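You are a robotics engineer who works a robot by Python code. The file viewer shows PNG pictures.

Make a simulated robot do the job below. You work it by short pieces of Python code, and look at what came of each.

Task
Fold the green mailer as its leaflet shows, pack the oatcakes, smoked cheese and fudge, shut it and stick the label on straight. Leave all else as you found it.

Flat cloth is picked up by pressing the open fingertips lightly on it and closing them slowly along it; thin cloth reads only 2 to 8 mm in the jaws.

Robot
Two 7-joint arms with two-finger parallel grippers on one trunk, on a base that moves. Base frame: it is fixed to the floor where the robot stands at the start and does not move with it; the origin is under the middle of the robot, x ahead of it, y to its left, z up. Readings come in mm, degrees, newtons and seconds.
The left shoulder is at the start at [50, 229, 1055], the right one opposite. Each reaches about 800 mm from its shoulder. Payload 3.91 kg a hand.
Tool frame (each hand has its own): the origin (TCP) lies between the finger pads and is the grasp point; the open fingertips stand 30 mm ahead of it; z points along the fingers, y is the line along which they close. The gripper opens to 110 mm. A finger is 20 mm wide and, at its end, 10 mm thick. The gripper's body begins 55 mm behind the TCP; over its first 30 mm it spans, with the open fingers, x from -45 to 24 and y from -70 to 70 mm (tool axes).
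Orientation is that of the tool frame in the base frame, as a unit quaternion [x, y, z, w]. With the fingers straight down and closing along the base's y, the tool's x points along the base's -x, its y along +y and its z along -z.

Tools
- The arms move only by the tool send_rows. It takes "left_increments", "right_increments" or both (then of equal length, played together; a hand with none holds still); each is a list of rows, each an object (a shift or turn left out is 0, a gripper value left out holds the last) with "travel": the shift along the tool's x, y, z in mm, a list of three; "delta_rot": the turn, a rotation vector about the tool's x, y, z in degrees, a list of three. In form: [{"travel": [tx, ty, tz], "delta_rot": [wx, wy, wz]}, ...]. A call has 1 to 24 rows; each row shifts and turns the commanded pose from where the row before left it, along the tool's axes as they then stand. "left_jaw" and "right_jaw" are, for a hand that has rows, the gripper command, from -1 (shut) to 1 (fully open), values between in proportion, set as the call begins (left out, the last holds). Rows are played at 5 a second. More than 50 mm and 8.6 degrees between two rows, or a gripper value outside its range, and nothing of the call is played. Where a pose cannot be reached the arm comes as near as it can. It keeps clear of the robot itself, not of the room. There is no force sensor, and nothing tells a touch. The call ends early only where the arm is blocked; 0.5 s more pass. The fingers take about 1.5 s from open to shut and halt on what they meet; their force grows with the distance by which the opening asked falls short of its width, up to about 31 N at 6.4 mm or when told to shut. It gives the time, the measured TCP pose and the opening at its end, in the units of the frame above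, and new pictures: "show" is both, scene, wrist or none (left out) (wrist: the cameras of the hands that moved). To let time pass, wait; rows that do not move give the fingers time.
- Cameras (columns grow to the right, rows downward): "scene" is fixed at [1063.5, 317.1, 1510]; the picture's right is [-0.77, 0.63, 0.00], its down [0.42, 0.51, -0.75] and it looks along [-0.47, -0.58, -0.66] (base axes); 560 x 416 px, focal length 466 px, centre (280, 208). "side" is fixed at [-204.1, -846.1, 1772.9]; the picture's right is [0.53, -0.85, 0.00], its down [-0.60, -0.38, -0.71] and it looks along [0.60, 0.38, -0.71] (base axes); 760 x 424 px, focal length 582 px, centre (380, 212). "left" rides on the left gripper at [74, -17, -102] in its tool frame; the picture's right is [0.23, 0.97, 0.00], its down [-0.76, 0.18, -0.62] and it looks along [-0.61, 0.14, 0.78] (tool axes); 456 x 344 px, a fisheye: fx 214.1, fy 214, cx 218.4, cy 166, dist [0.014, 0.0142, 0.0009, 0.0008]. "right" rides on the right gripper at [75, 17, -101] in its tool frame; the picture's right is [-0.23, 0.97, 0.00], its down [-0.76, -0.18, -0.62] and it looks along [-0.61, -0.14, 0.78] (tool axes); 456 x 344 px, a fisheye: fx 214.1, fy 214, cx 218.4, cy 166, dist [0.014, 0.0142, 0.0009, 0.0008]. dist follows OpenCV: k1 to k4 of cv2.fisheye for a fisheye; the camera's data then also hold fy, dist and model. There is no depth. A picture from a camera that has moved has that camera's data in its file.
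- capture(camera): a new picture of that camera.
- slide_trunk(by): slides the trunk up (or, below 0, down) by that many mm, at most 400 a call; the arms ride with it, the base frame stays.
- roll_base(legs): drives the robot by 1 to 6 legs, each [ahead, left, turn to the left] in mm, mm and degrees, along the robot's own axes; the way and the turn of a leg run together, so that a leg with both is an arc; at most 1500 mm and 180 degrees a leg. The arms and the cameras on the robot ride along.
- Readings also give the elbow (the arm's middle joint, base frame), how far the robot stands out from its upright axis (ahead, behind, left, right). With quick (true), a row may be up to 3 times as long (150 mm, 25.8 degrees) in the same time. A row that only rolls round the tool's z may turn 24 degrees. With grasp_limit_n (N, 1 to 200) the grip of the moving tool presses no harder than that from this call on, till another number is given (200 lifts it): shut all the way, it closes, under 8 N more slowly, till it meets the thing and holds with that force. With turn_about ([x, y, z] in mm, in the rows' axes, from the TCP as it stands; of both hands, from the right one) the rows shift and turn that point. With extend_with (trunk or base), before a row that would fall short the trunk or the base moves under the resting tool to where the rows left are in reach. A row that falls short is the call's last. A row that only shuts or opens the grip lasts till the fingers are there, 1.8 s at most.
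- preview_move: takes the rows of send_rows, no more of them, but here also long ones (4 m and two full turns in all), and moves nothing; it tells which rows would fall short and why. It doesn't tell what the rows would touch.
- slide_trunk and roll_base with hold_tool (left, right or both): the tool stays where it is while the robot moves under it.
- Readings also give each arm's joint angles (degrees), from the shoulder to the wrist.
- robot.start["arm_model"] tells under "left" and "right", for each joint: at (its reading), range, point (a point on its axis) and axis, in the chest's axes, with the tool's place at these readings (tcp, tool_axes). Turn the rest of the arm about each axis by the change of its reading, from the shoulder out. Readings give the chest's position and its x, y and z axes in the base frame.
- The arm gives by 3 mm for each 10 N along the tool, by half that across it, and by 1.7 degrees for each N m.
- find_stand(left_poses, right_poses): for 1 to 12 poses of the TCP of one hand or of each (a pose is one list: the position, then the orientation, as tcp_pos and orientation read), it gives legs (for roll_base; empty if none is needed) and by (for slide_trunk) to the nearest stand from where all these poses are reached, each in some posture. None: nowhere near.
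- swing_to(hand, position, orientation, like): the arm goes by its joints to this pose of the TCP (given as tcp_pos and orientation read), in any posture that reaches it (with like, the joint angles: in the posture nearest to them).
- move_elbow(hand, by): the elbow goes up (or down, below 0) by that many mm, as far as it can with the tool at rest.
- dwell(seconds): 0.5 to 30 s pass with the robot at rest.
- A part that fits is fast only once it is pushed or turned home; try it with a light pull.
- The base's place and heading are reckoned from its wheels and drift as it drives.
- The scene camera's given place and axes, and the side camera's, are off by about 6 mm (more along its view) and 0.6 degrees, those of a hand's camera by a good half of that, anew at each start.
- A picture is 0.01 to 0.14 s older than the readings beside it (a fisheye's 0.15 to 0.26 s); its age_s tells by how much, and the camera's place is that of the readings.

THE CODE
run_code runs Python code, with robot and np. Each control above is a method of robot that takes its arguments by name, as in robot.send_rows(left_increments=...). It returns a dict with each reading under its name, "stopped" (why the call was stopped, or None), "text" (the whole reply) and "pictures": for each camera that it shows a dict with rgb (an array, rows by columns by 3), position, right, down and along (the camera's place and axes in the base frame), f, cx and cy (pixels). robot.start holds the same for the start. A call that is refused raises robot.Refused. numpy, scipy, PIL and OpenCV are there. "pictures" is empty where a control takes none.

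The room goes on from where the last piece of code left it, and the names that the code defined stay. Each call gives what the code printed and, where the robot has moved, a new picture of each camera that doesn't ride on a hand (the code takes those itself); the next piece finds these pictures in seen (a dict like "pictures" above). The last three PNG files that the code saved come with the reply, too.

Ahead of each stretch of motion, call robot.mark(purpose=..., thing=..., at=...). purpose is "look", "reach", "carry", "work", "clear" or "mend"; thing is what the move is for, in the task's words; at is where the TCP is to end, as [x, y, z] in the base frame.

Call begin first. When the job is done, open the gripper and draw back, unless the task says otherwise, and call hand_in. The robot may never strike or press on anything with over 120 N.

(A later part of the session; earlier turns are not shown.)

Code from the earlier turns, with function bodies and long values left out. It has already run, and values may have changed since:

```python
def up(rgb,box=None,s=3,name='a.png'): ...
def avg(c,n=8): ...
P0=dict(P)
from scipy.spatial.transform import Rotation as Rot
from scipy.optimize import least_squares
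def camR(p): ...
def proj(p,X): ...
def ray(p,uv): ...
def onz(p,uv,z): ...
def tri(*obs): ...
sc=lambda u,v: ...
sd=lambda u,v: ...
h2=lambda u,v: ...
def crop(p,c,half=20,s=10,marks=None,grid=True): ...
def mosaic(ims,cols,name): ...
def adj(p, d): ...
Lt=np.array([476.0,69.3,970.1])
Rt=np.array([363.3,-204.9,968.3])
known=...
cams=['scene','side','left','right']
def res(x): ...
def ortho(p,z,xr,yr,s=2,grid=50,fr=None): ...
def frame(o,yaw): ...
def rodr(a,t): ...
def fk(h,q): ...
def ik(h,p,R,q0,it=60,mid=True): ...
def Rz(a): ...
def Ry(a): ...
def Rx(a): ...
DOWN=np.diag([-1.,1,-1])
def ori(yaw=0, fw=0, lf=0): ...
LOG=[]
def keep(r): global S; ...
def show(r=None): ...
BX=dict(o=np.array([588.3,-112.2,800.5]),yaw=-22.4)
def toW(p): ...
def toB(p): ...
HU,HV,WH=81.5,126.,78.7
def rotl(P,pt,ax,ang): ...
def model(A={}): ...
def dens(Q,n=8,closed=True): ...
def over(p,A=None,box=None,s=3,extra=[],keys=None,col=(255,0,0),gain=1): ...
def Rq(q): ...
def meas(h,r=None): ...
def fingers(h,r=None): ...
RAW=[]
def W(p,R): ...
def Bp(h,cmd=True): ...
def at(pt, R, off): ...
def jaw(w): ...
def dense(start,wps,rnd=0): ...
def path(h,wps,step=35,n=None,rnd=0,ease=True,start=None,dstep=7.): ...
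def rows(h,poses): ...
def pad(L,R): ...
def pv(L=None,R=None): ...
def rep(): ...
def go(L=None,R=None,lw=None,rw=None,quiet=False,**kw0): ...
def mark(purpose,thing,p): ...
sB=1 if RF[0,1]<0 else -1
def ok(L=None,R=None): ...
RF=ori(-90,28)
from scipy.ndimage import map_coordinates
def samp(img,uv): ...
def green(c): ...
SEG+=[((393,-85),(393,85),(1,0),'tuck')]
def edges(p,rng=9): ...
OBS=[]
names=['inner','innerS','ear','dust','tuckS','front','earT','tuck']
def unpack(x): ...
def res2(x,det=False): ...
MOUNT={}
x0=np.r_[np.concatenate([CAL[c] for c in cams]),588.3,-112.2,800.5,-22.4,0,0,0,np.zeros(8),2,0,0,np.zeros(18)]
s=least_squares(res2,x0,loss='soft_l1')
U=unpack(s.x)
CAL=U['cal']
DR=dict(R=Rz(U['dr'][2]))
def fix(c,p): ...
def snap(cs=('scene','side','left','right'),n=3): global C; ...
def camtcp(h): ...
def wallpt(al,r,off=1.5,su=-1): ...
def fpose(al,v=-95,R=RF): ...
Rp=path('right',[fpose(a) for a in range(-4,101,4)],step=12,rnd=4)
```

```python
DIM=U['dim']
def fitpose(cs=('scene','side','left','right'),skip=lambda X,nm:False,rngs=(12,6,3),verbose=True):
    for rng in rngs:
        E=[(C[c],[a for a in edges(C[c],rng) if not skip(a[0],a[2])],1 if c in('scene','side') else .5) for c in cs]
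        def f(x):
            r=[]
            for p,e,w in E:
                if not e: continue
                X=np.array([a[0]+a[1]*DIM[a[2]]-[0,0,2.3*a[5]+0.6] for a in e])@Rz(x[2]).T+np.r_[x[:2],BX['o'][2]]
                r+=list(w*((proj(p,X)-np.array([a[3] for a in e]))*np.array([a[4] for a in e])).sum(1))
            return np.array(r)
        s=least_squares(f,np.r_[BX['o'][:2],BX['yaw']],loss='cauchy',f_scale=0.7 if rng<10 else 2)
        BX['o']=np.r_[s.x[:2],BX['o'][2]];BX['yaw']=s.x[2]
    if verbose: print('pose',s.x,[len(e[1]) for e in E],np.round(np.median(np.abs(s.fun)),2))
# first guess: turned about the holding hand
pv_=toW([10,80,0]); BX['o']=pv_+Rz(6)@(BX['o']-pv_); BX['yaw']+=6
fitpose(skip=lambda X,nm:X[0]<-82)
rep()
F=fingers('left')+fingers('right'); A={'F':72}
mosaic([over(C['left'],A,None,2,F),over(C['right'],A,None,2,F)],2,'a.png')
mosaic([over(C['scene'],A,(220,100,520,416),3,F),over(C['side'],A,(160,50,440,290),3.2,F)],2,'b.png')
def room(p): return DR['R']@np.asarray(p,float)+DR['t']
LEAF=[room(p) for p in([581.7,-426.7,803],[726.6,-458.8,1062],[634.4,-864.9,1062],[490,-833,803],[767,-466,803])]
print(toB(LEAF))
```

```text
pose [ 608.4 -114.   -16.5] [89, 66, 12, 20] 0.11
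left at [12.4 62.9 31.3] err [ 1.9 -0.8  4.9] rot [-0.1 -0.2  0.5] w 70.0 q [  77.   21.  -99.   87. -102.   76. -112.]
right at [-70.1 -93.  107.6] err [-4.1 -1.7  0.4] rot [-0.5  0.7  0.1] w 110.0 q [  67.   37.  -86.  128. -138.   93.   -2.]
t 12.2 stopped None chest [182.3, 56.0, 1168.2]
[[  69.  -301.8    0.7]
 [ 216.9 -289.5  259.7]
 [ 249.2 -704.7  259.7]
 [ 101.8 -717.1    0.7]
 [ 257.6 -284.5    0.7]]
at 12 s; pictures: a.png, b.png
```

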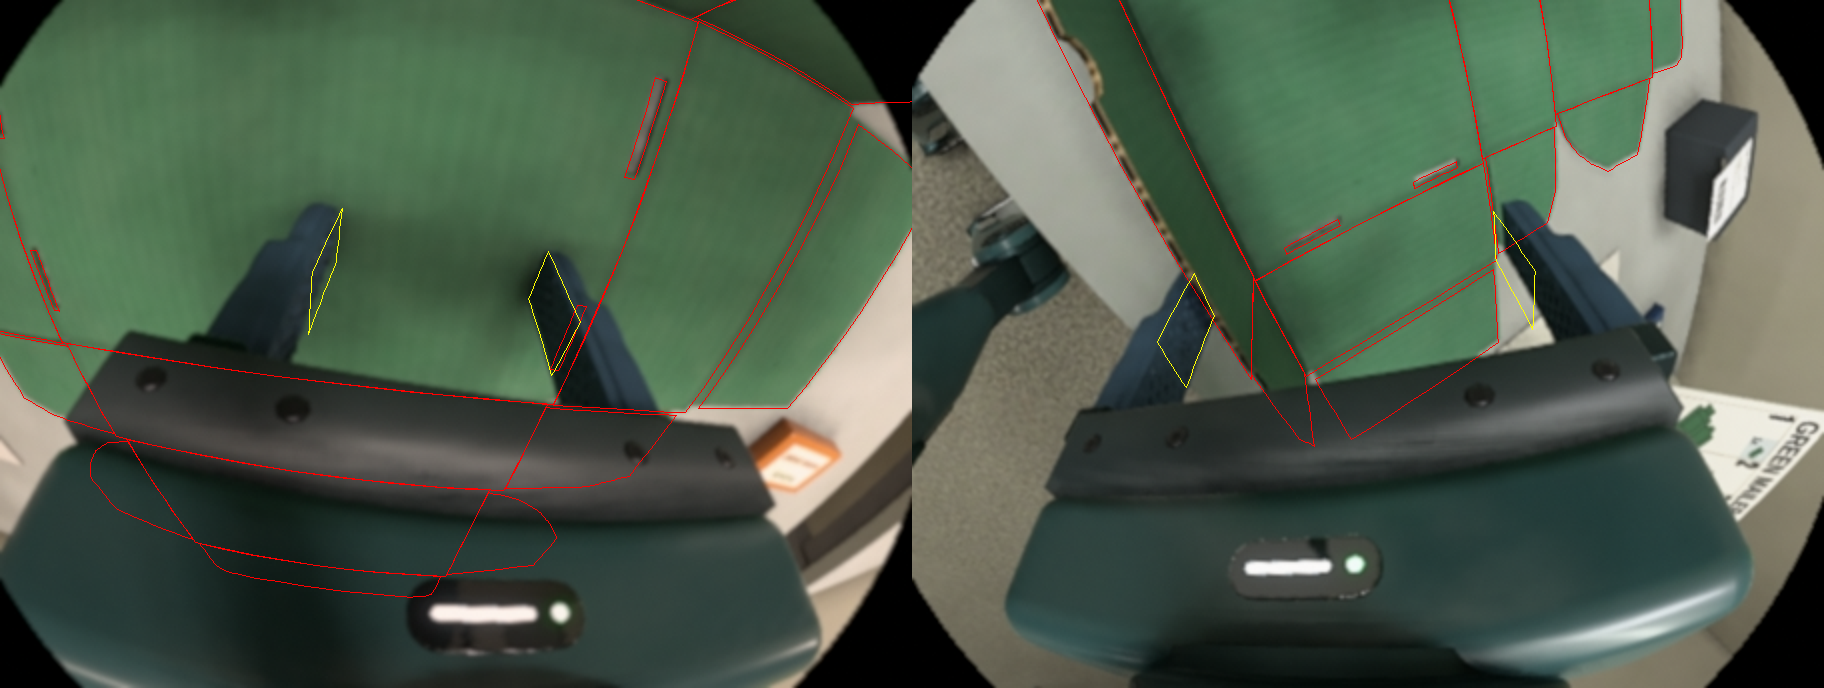

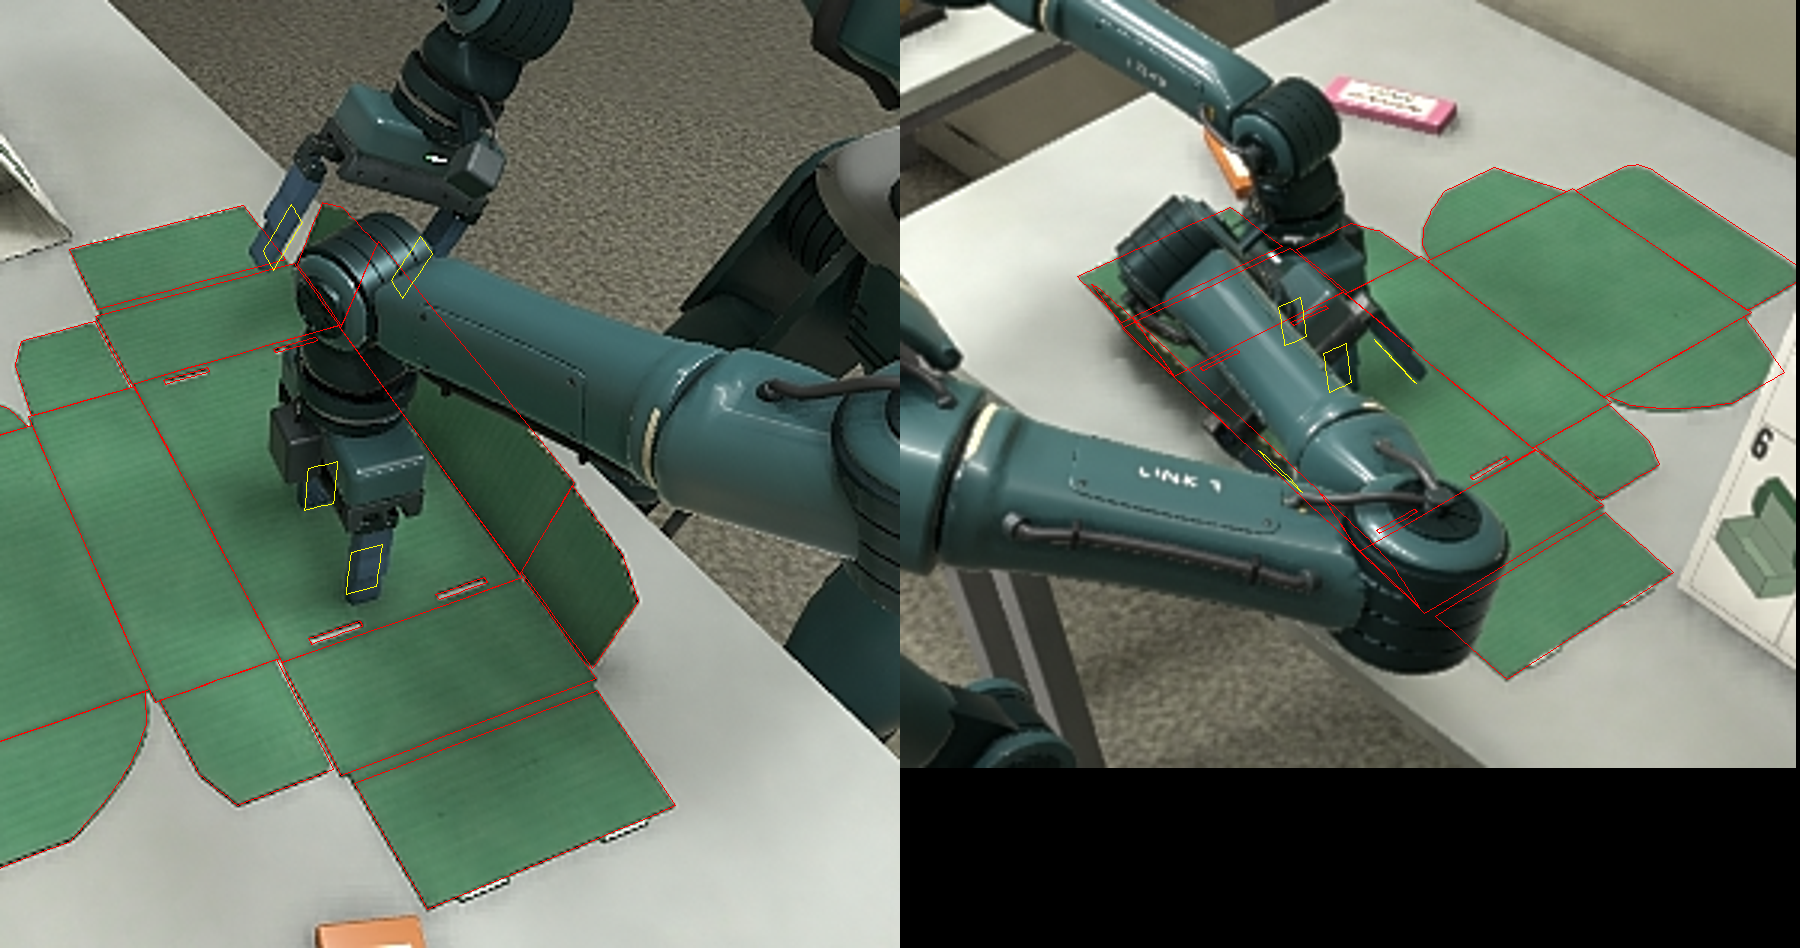

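```python
pL,RL=Bp('left')
mark('work','green mailer, front wall',fpose(107)[0])
Rp=[Bp('right')]*2+path('right',[fpose(a) for a in range(80,109,4)],step=8,rnd=3)
Lp=[(np.r_[pL[:2],z],RL) for z in(23.5,21.5)]
go(Lp,Rp)
snap(); fitpose(skip=lambda X,nm:X[0]<-82,rngs=(6,3))
def fitang(A,keys,cs,segs,rng=(10,5,3)):
    pass
F=fingers('left')+fingers('right')
a=over(C['scene'],{'F':104},(330,200,470,350),6,F)
Rp=path('right',[fpose(a_) for a_ in range(104,62,-4)],step=12,rnd=3)
go(R=Rp); snap(); F=fingers('left')+fingers('right')
mosaic([a,over(C['scene'],{'F':85},(330,200,470,350),6,F)],2,'b.png')
mosaic([over(C['left'],{'F':85},None,2,F),over(C['right'],{'F':85},None,2,F)],2,'a.png')
```

```text
left at [13.7 62.  30.2] err [ 3.2 -1.7  8.7] rot [-0.1 -0.5  0.8] w 69.9 q [  77.   21.  -99.   86. -102.   76. -111.]
right at [-33.1 -93.6 107.6] err [-2.1  1.4  2.1] rot [0.1 0.3 0.4] w 110.0 q [  69.   38.  -86.  122. -136.   86.  -11.]
t 14.1 stopped None chest [181.5, 56.4, 1167.9]
pose [ 610.  -115.7  -15.5] [84, 69, 13, 24] 0.13
left at [12.7 63.  30.2] err [ 3.2 -1.7  8.7] rot [-0.1 -0.4  0.7] w 69.9 q [  77.   21.  -99.   86. -102.   76. -111.]
right at [-72.7 -95.  101.5] err [0.4 0.  0.1] rot [ 0.   0.1 -0. ] w 110.0 q [  67.   40.  -87.  129. -139.   88.   -8.]
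t 16.2 stopped None chest [181.6, 56.2, 1167.9]
at 16 s; pictures: scene, side, b.png, a.png
```

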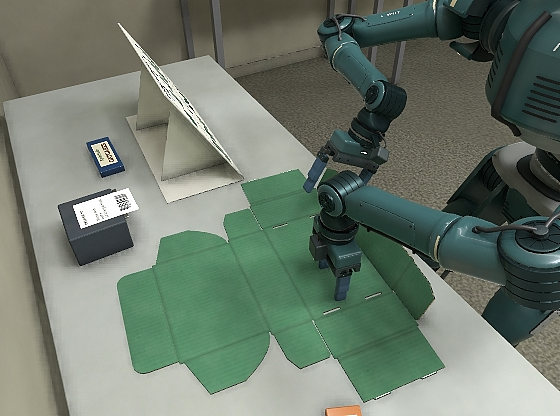

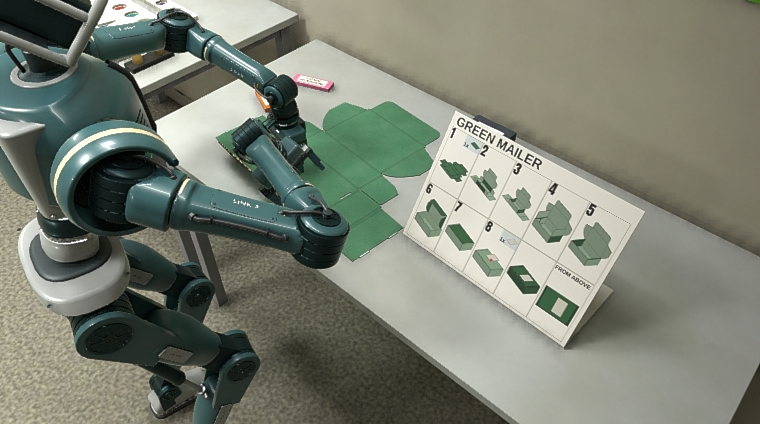

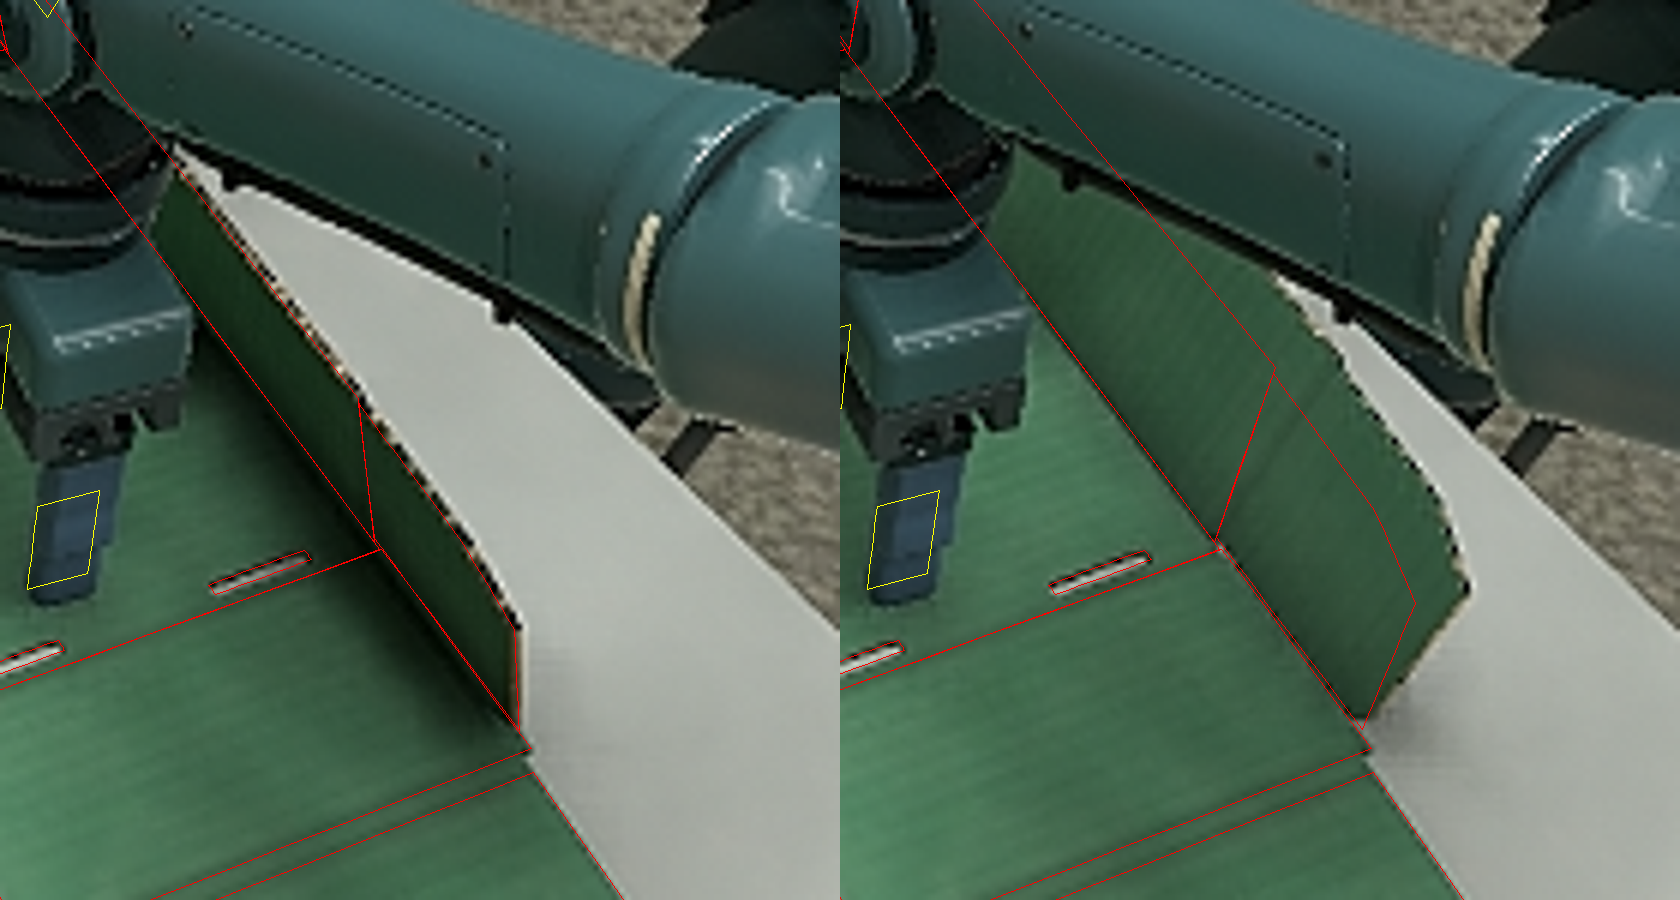

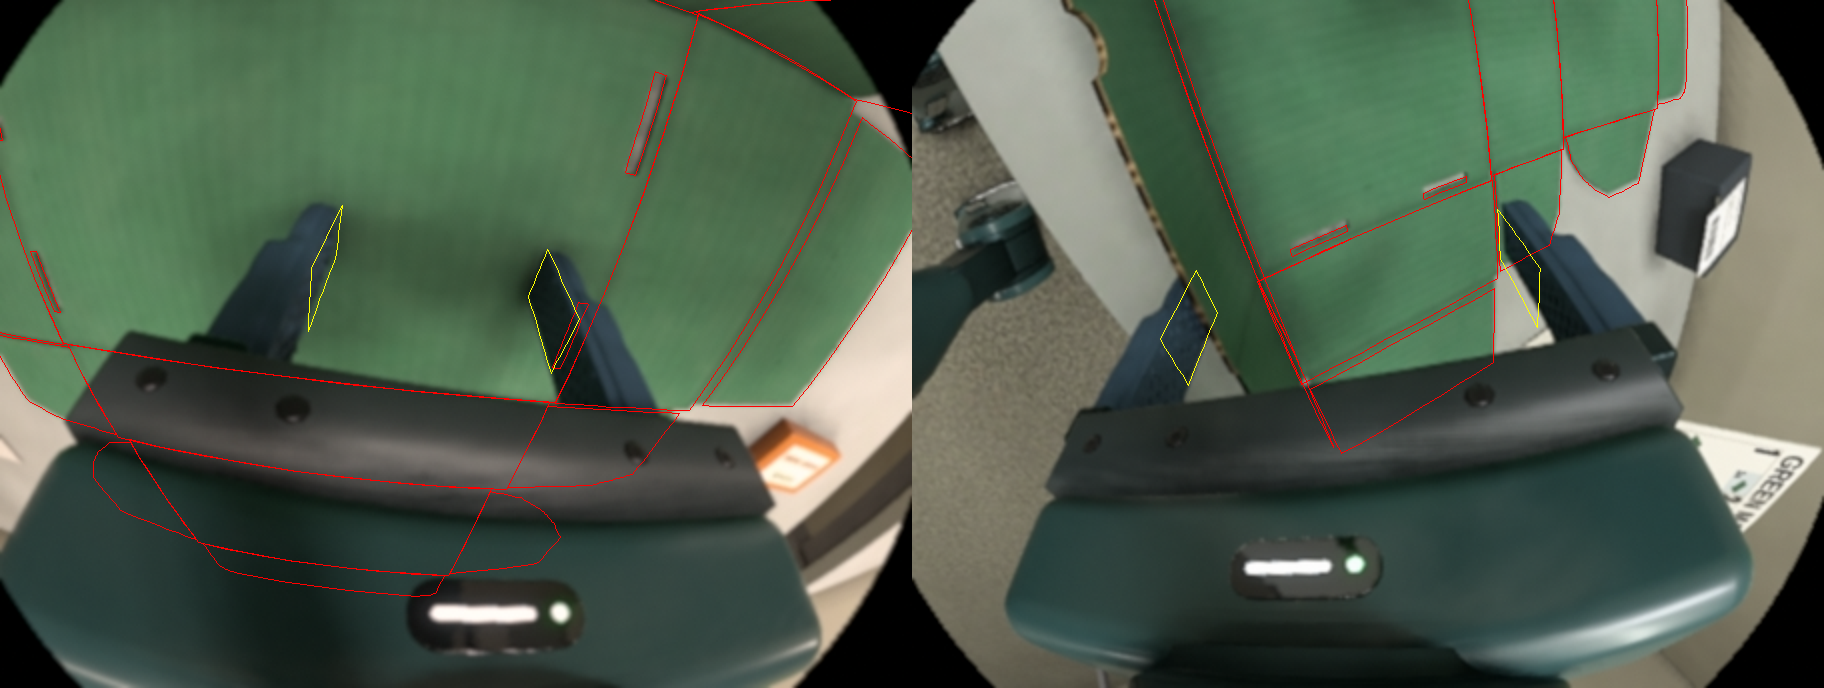

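```python
for a in(62,64,66,68,70,72):
    m=model({'F':a}); print(a,(proj(C['scene'],toW(m['Fl'][2]))-[330,200])*6+[840,0],proj(C['right'],toW(wallpt(a,78.7,1.2)+[0,-12,0]))*2+[912,0],proj(C['right'],toW(wallpt(a,78.7,1.2)+[0,-60,0]))*2+[912,0])
p,R=Bp('right'); print('B tip',p+R@[0,sB*55,30],'B at d=22',p+R@[0,sB*55,8])
mosaic([crop(C['right'],(125,110),(70,100),4,[proj(C['right'],dens(toW([wallpt(a,78.7,1.2)+[0,v,0] for v in(40,-123)]),20,False)) for a in(60,65,70,75)]),crop(C['scene'],(415,285),(35,50),8,[proj(C['scene'],dens(toW(model({'F':a})['Fl']))) for a in(65,70)])],2,'a.png')
```

```text
62 [1479.6  591.8] [1073.7   98.4] [1139.5  242.8]
64 [1474.8  591.9] [1081.1   94.5] [1146.6  240.5]
66 [1469.8  592.1] [1088.8   90.5] [1153.9  238.1]
68 [1464.7  592.5] [1096.8   86.4] [1161.5  235.5]
70 [1459.4  593.1] [1105.2   82.3] [1169.3  232.7]
72 [1454.   593.9] [1113.9   78.2] [1177.3  229.8]
B tip [-107.6  -95.    49.1] B at d=22 [-117.9  -95.    68.5]
at 16 s; pictures: a.png
```

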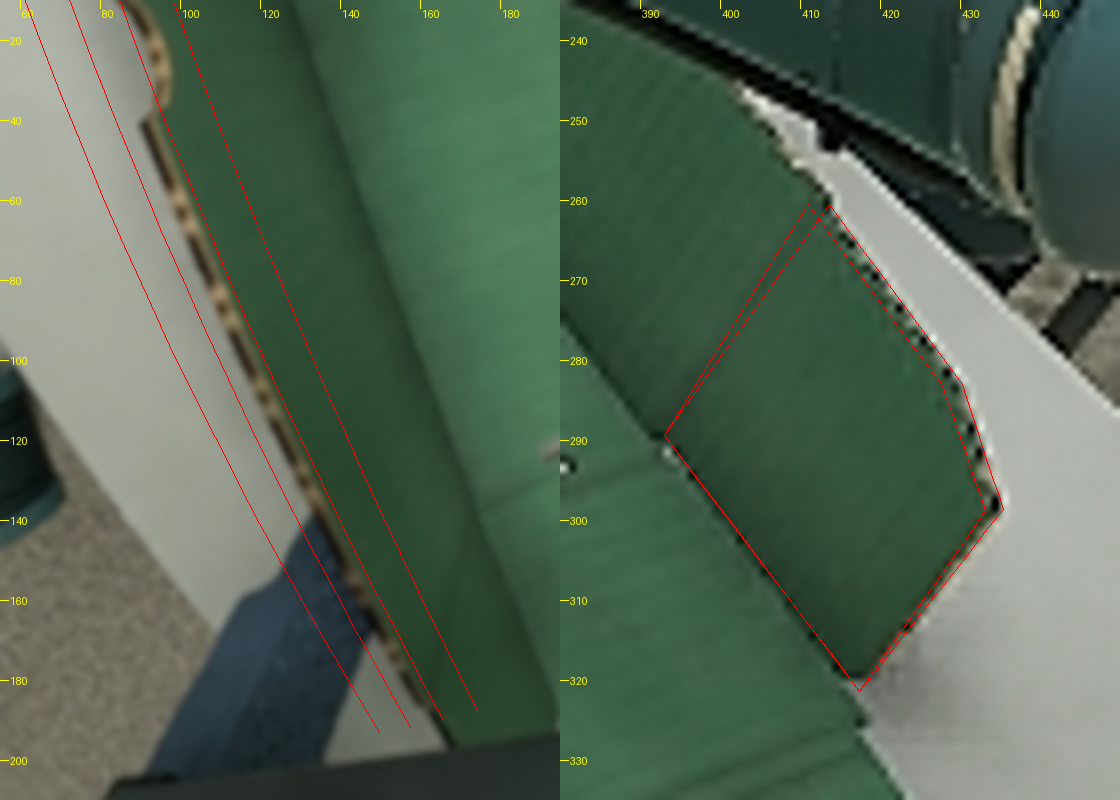

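```python
def fp2(al,r=66,v=-95,R=RF): return at(wallpt(al,r,3)+[0,v,0],R,(0,sB*55,30))
mark('work','green mailer, front wall',fp2(130)[0])
go(R=path('right',[fp2(a,min(66,58+(a-66)/2)) for a in range(70,131,4)],step=14,rnd=3))
snap(); F=fingers('left')+fingers('right')
a=over(C['scene'],{'F':128},(330,200,470,350),6,F); a2=over(C['right'],{'F':128},None,2,F)
go(R=path('right',[fp2(a_) for a_ in range(126,69,-4)],step=18,rnd=3))
snap(); fitpose(skip=lambda X,nm:X[0]<-82,rngs=(6,3)); F=fingers('left')+fingers('right')
mosaic([a,over(C['scene'],{'F':85},(330,200,470,350),6,F)],2,'b.png')
mosaic([a2,over(C['right'],{'F':85},None,2,F)],2,'a.png')
```

```text
left at [12.6 63.  30.2] err [ 3.1 -1.7  8.7] rot [ 0.  -0.3  0.7] w 69.9 q [  77.   21.  -99.   86. -102.   76. -112.]
right at [ -8.1 -95.3 104.3] err [-1.2 -0.3  0.5] rot [-0.   0.4  0. ] w 110.0 q [  69.   37.  -85.  116. -134.   82.  -16.]
t 18.0 stopped None chest [181.5, 56.2, 1167.9]
left at [12.7 63.  30.2] err [ 3.2 -1.7  8.7] rot [-0.1 -0.4  0.6] w 69.9 q [  77.   21.  -99.   86. -102.   76. -112.]
right at [-73.2 -95.2 112. ] err [-0.7 -0.2 -0.3] rot [-0.1 -0.1 -0.1] w 110.0 q [  68.   40.  -87.  130. -137.   88.   -7.]
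t 19.4 stopped None chest [181.7, 56.1, 1167.7]
pose [ 609.9 -115.7  -15.6] [90, 66, 13, 24] 0.13
at 19 s; pictures: scene, side, b.png, a.png
```

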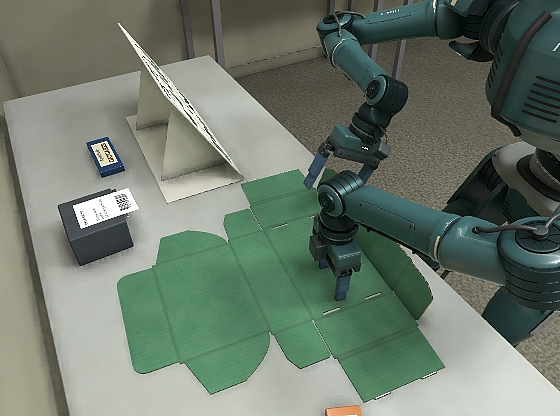

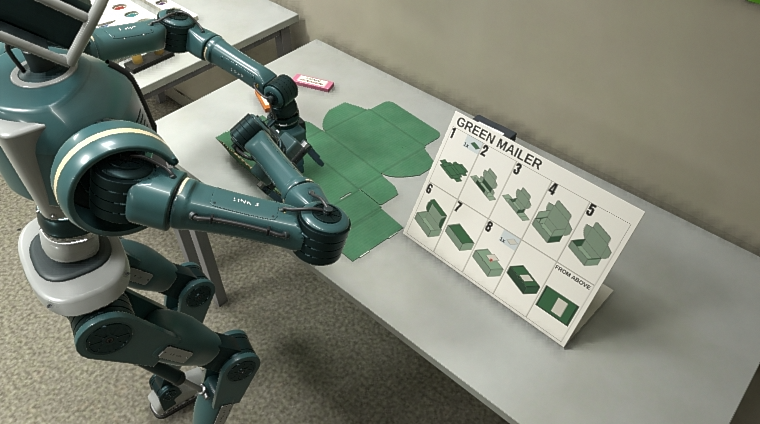

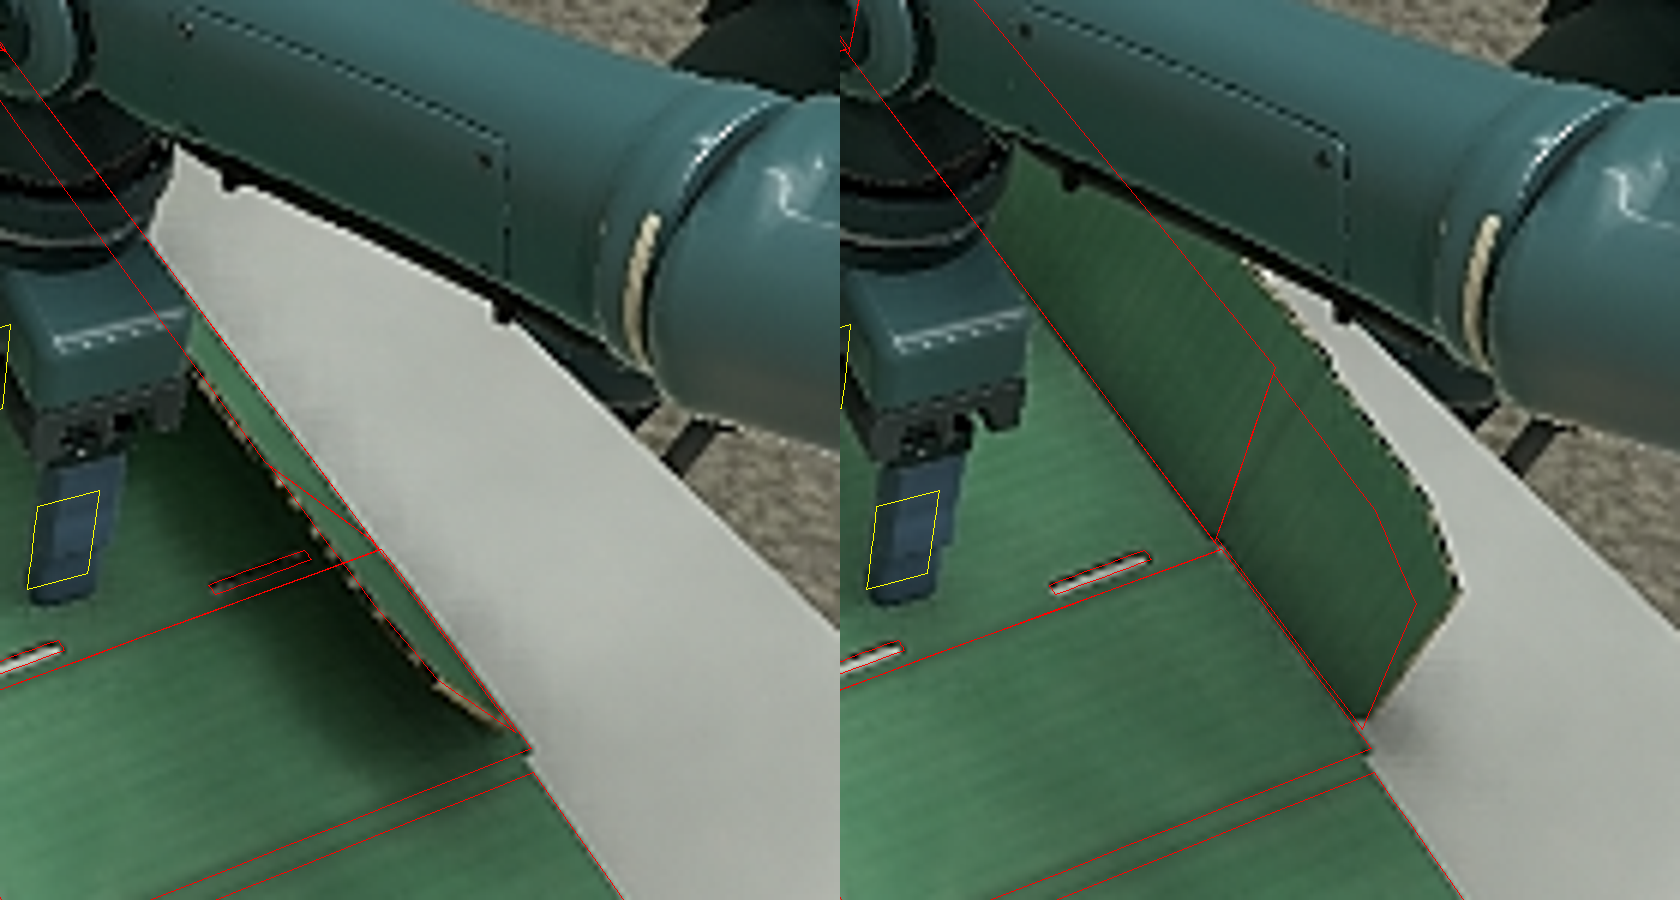

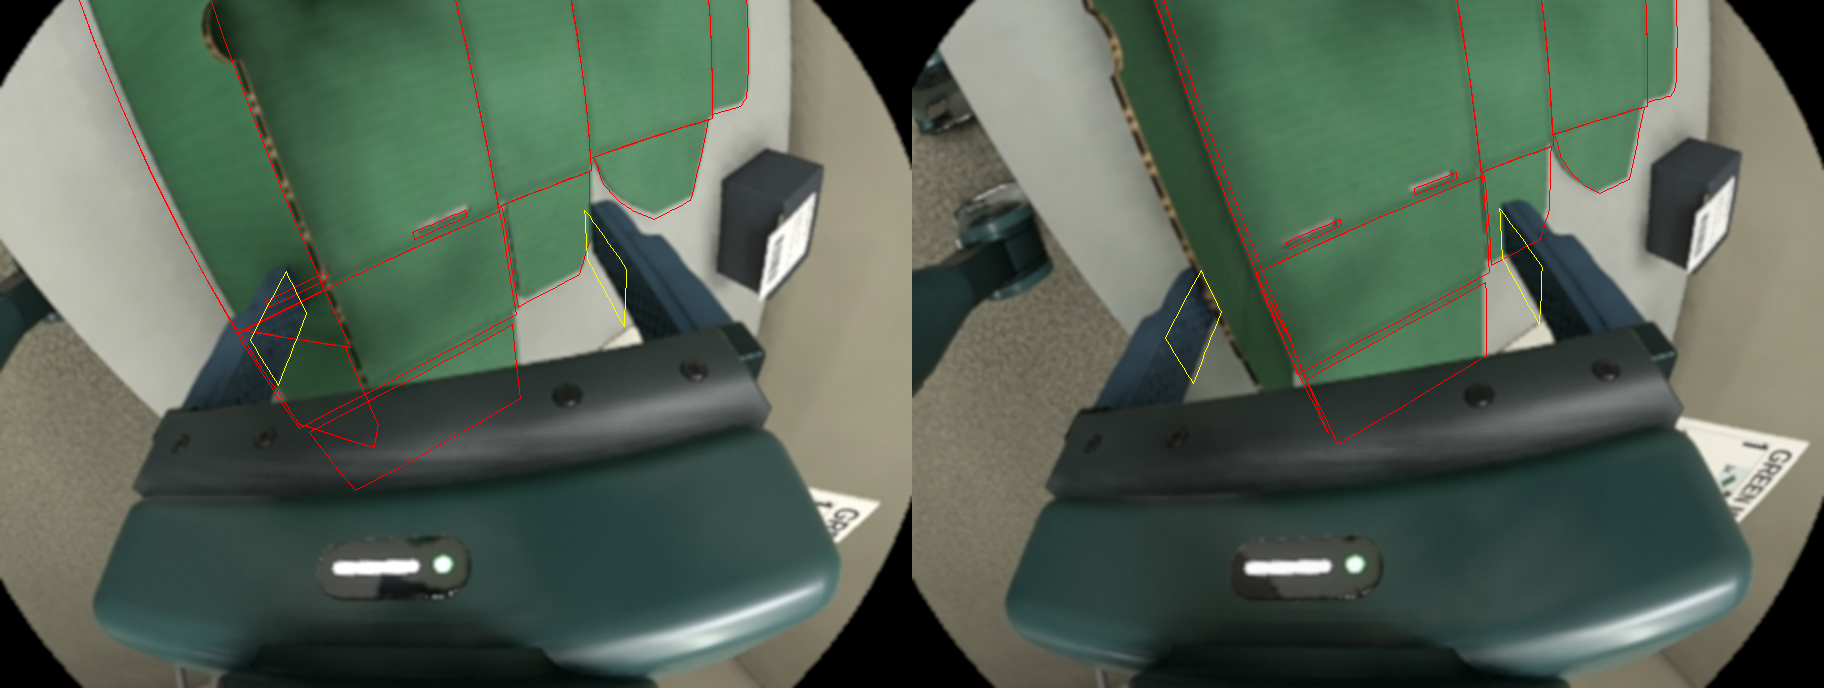

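```python
def angle_from(p,uv,key,idx,var,A0,lo,hi):
    best=min(((np.linalg.norm(proj(p,toW(model({**A0,var:a})[key][idx]))-uv),a) for a in np.arange(lo,hi,0.5))); return best[1],round(best[0],1)
mark('clear','green mailer, front wall',fpose(40)[0])
go(R=path('right',[fpose(a) for a in range(60,35,-4)],step=12,rnd=3))
snap(); F=fingers('left')+fingers('right')
mosaic([crop(C['right'],(110,110),(90,100),4,[proj(C['right'],dens(toW([wallpt(a,78.7,1.2)+[0,v,0] for v in(40,-123)]),20,False)) for a in(40,50,60,70)]),crop(C['scene'],(420,285),(40,50),8,[proj(C['scene'],dens(toW(model({'F':a})['Fl']))) for a in(40,50,60,70)])],2,'a.png')
```

```text
left at [12.7 63.  30.2] err [ 3.1 -1.7  8.7] rot [-0.1 -0.4  0.6] w 69.9 q [  77.   21.  -99.   86. -102.   76. -112.]
right at [-98.8 -95.7  75.7] err [ 2.3 -0.7 -1.1] rot [0.1 0.  0. ] w 110.0 q [  63.   41.  -91.  132. -145.   87.   -4.]
t 20.9 stopped None chest [181.8, 56.1, 1167.7]
at 21 s; pictures: scene, side, a.png
```

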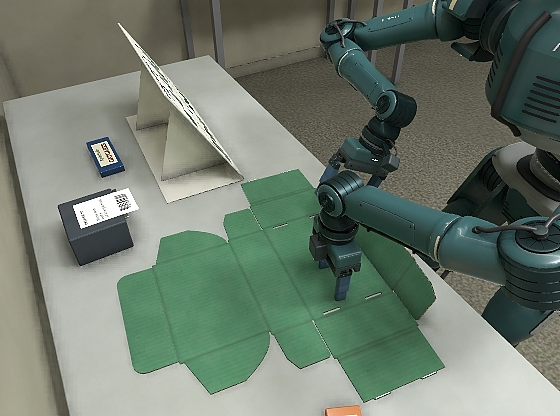

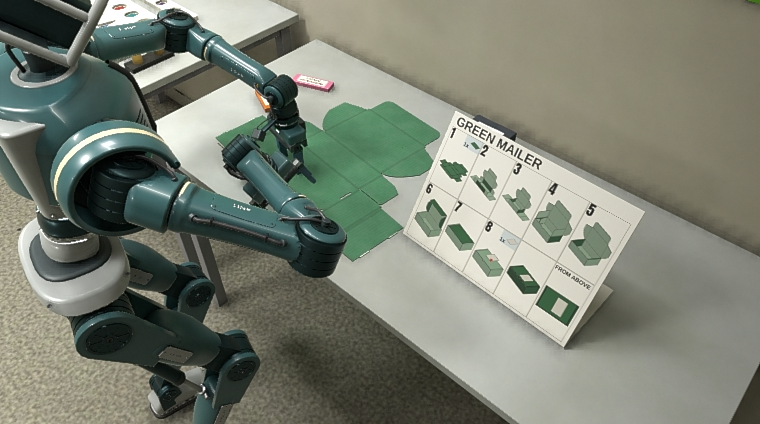

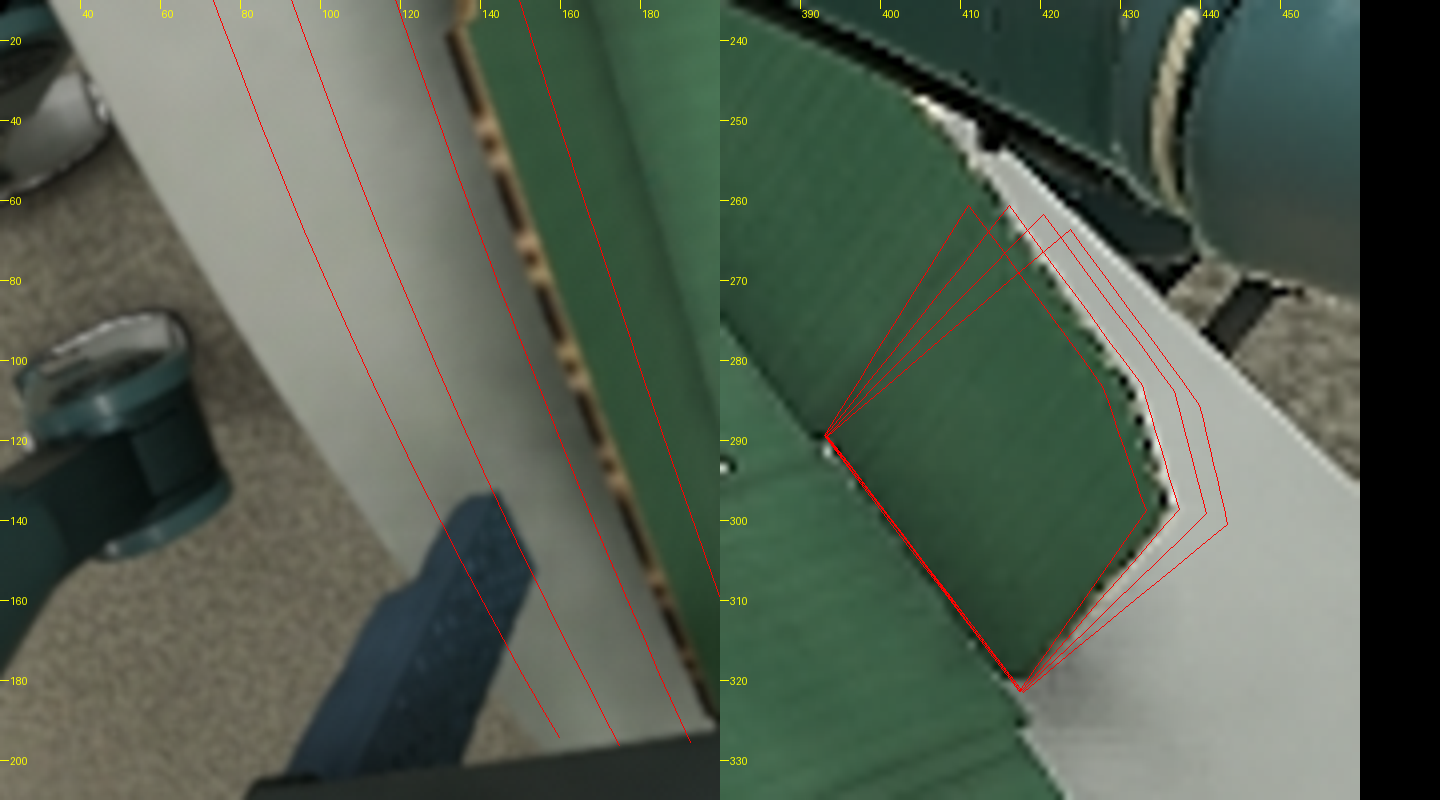

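```python
Rp=path('right',[fpose(56)]+[fp2(a) for a in range(70,158,3)],step=22,rnd=4)
if ok(None,Rp):
    mark('work','green mailer, front wall',Rp[-1][0]); go(R=Rp)
    snap(); F=fingers('left')+fingers('right')
    a2=crop(C['right'],(150,110),(100,100),4,[proj(C['right'],dens(toW([wallpt(a,78.7,1.2)+[0,v,0] for v in(40,-123)]),20,False)) for a in(150,160)])
    go(R=path('right',[fp2(a_) for a_ in range(154,63,-4)],step=22,rnd=3))
    snap()
    mosaic([a2,crop(C['right'],(150,110),(100,100),4,[proj(C['right'],dens(toW([wallpt(a,78.7,1.2)+[0,v,0] for v in(40,-123)]),20,False)) for a in(70,80,90)]),crop(C['scene'],(420,285),(40,50),8,[proj(C['scene'],dens(toW(model({'F':a})['Fl']))) for a in(70,80,90)])],3,'a.png')
```

```text
8 rows: every row is in reach
left at [12.3 63.4 30.2] err [ 2.8 -1.3  8.7] rot [ 0.  -0.6  0.6] w 70.0 q [  77.   21.  -99.   86. -102.   76. -112.]
right at [ 10.5 -95.4  86.8] err [-2.1 -0.4  6.9] rot [-0.   1.9  0.2] w 110.0 q [  69.   35.  -85.  109. -134.   79.  -19.]
t 22.9 stopped None chest [179.8, 56.9, 1169.1]
left at [12.5 63.4 30.2] err [ 2.9 -1.4  8.7] rot [-0.1 -0.4  0.6] w 70.0 q [  77.   21.  -99.   86. -102.   76. -112.]
right at [-76.8 -95.  110. ] err [-0.1  0.  -0.4] rot [-0.  -0.  -0.1] w 110.0 q [  68.   40.  -87.  130. -138.   89.   -7.]
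t 25.5 stopped None chest [181.8, 55.1, 1167.8]
at 26 s; pictures: scene, side
```

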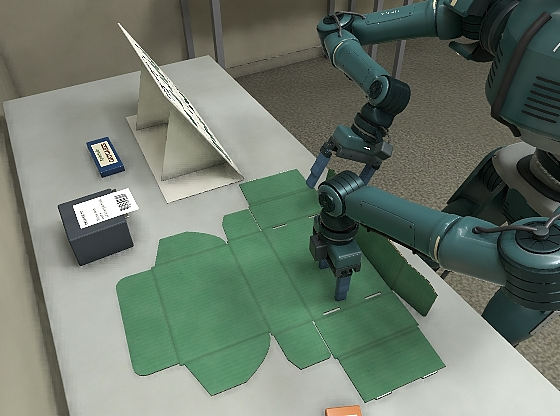

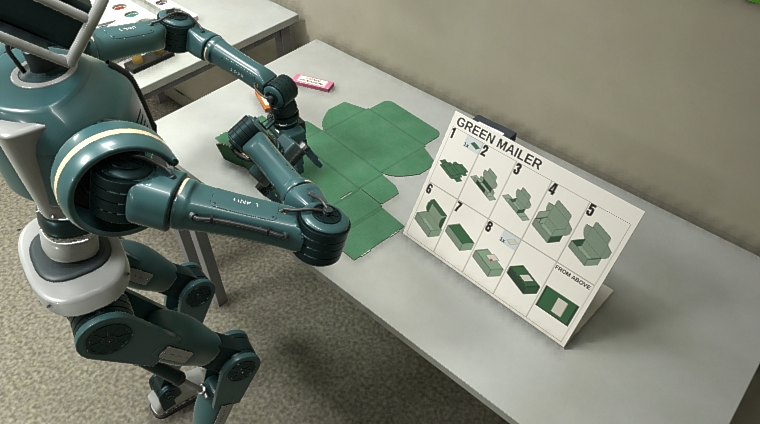

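```python
Cp={c:fix(c,RAW[-2][0][c]) for c in cams}
mosaic([over(Cp['scene'],{'F':145},(280,150,470,350),4.5),over(C['scene'],{'F':70},(280,150,470,350),4.5)],2,'b.png')
mosaic([over(Cp['right'],{'F':145},None,2),over(C['right'],{'F':70},None,2)],2,'c.png')
mosaic([over(Cp['left'],{'F':145},None,2),over(C['left'],{'F':70},None,2)],2,'d.png')
```

```text
at 26 s; pictures: b.png, c.png, d.png
```

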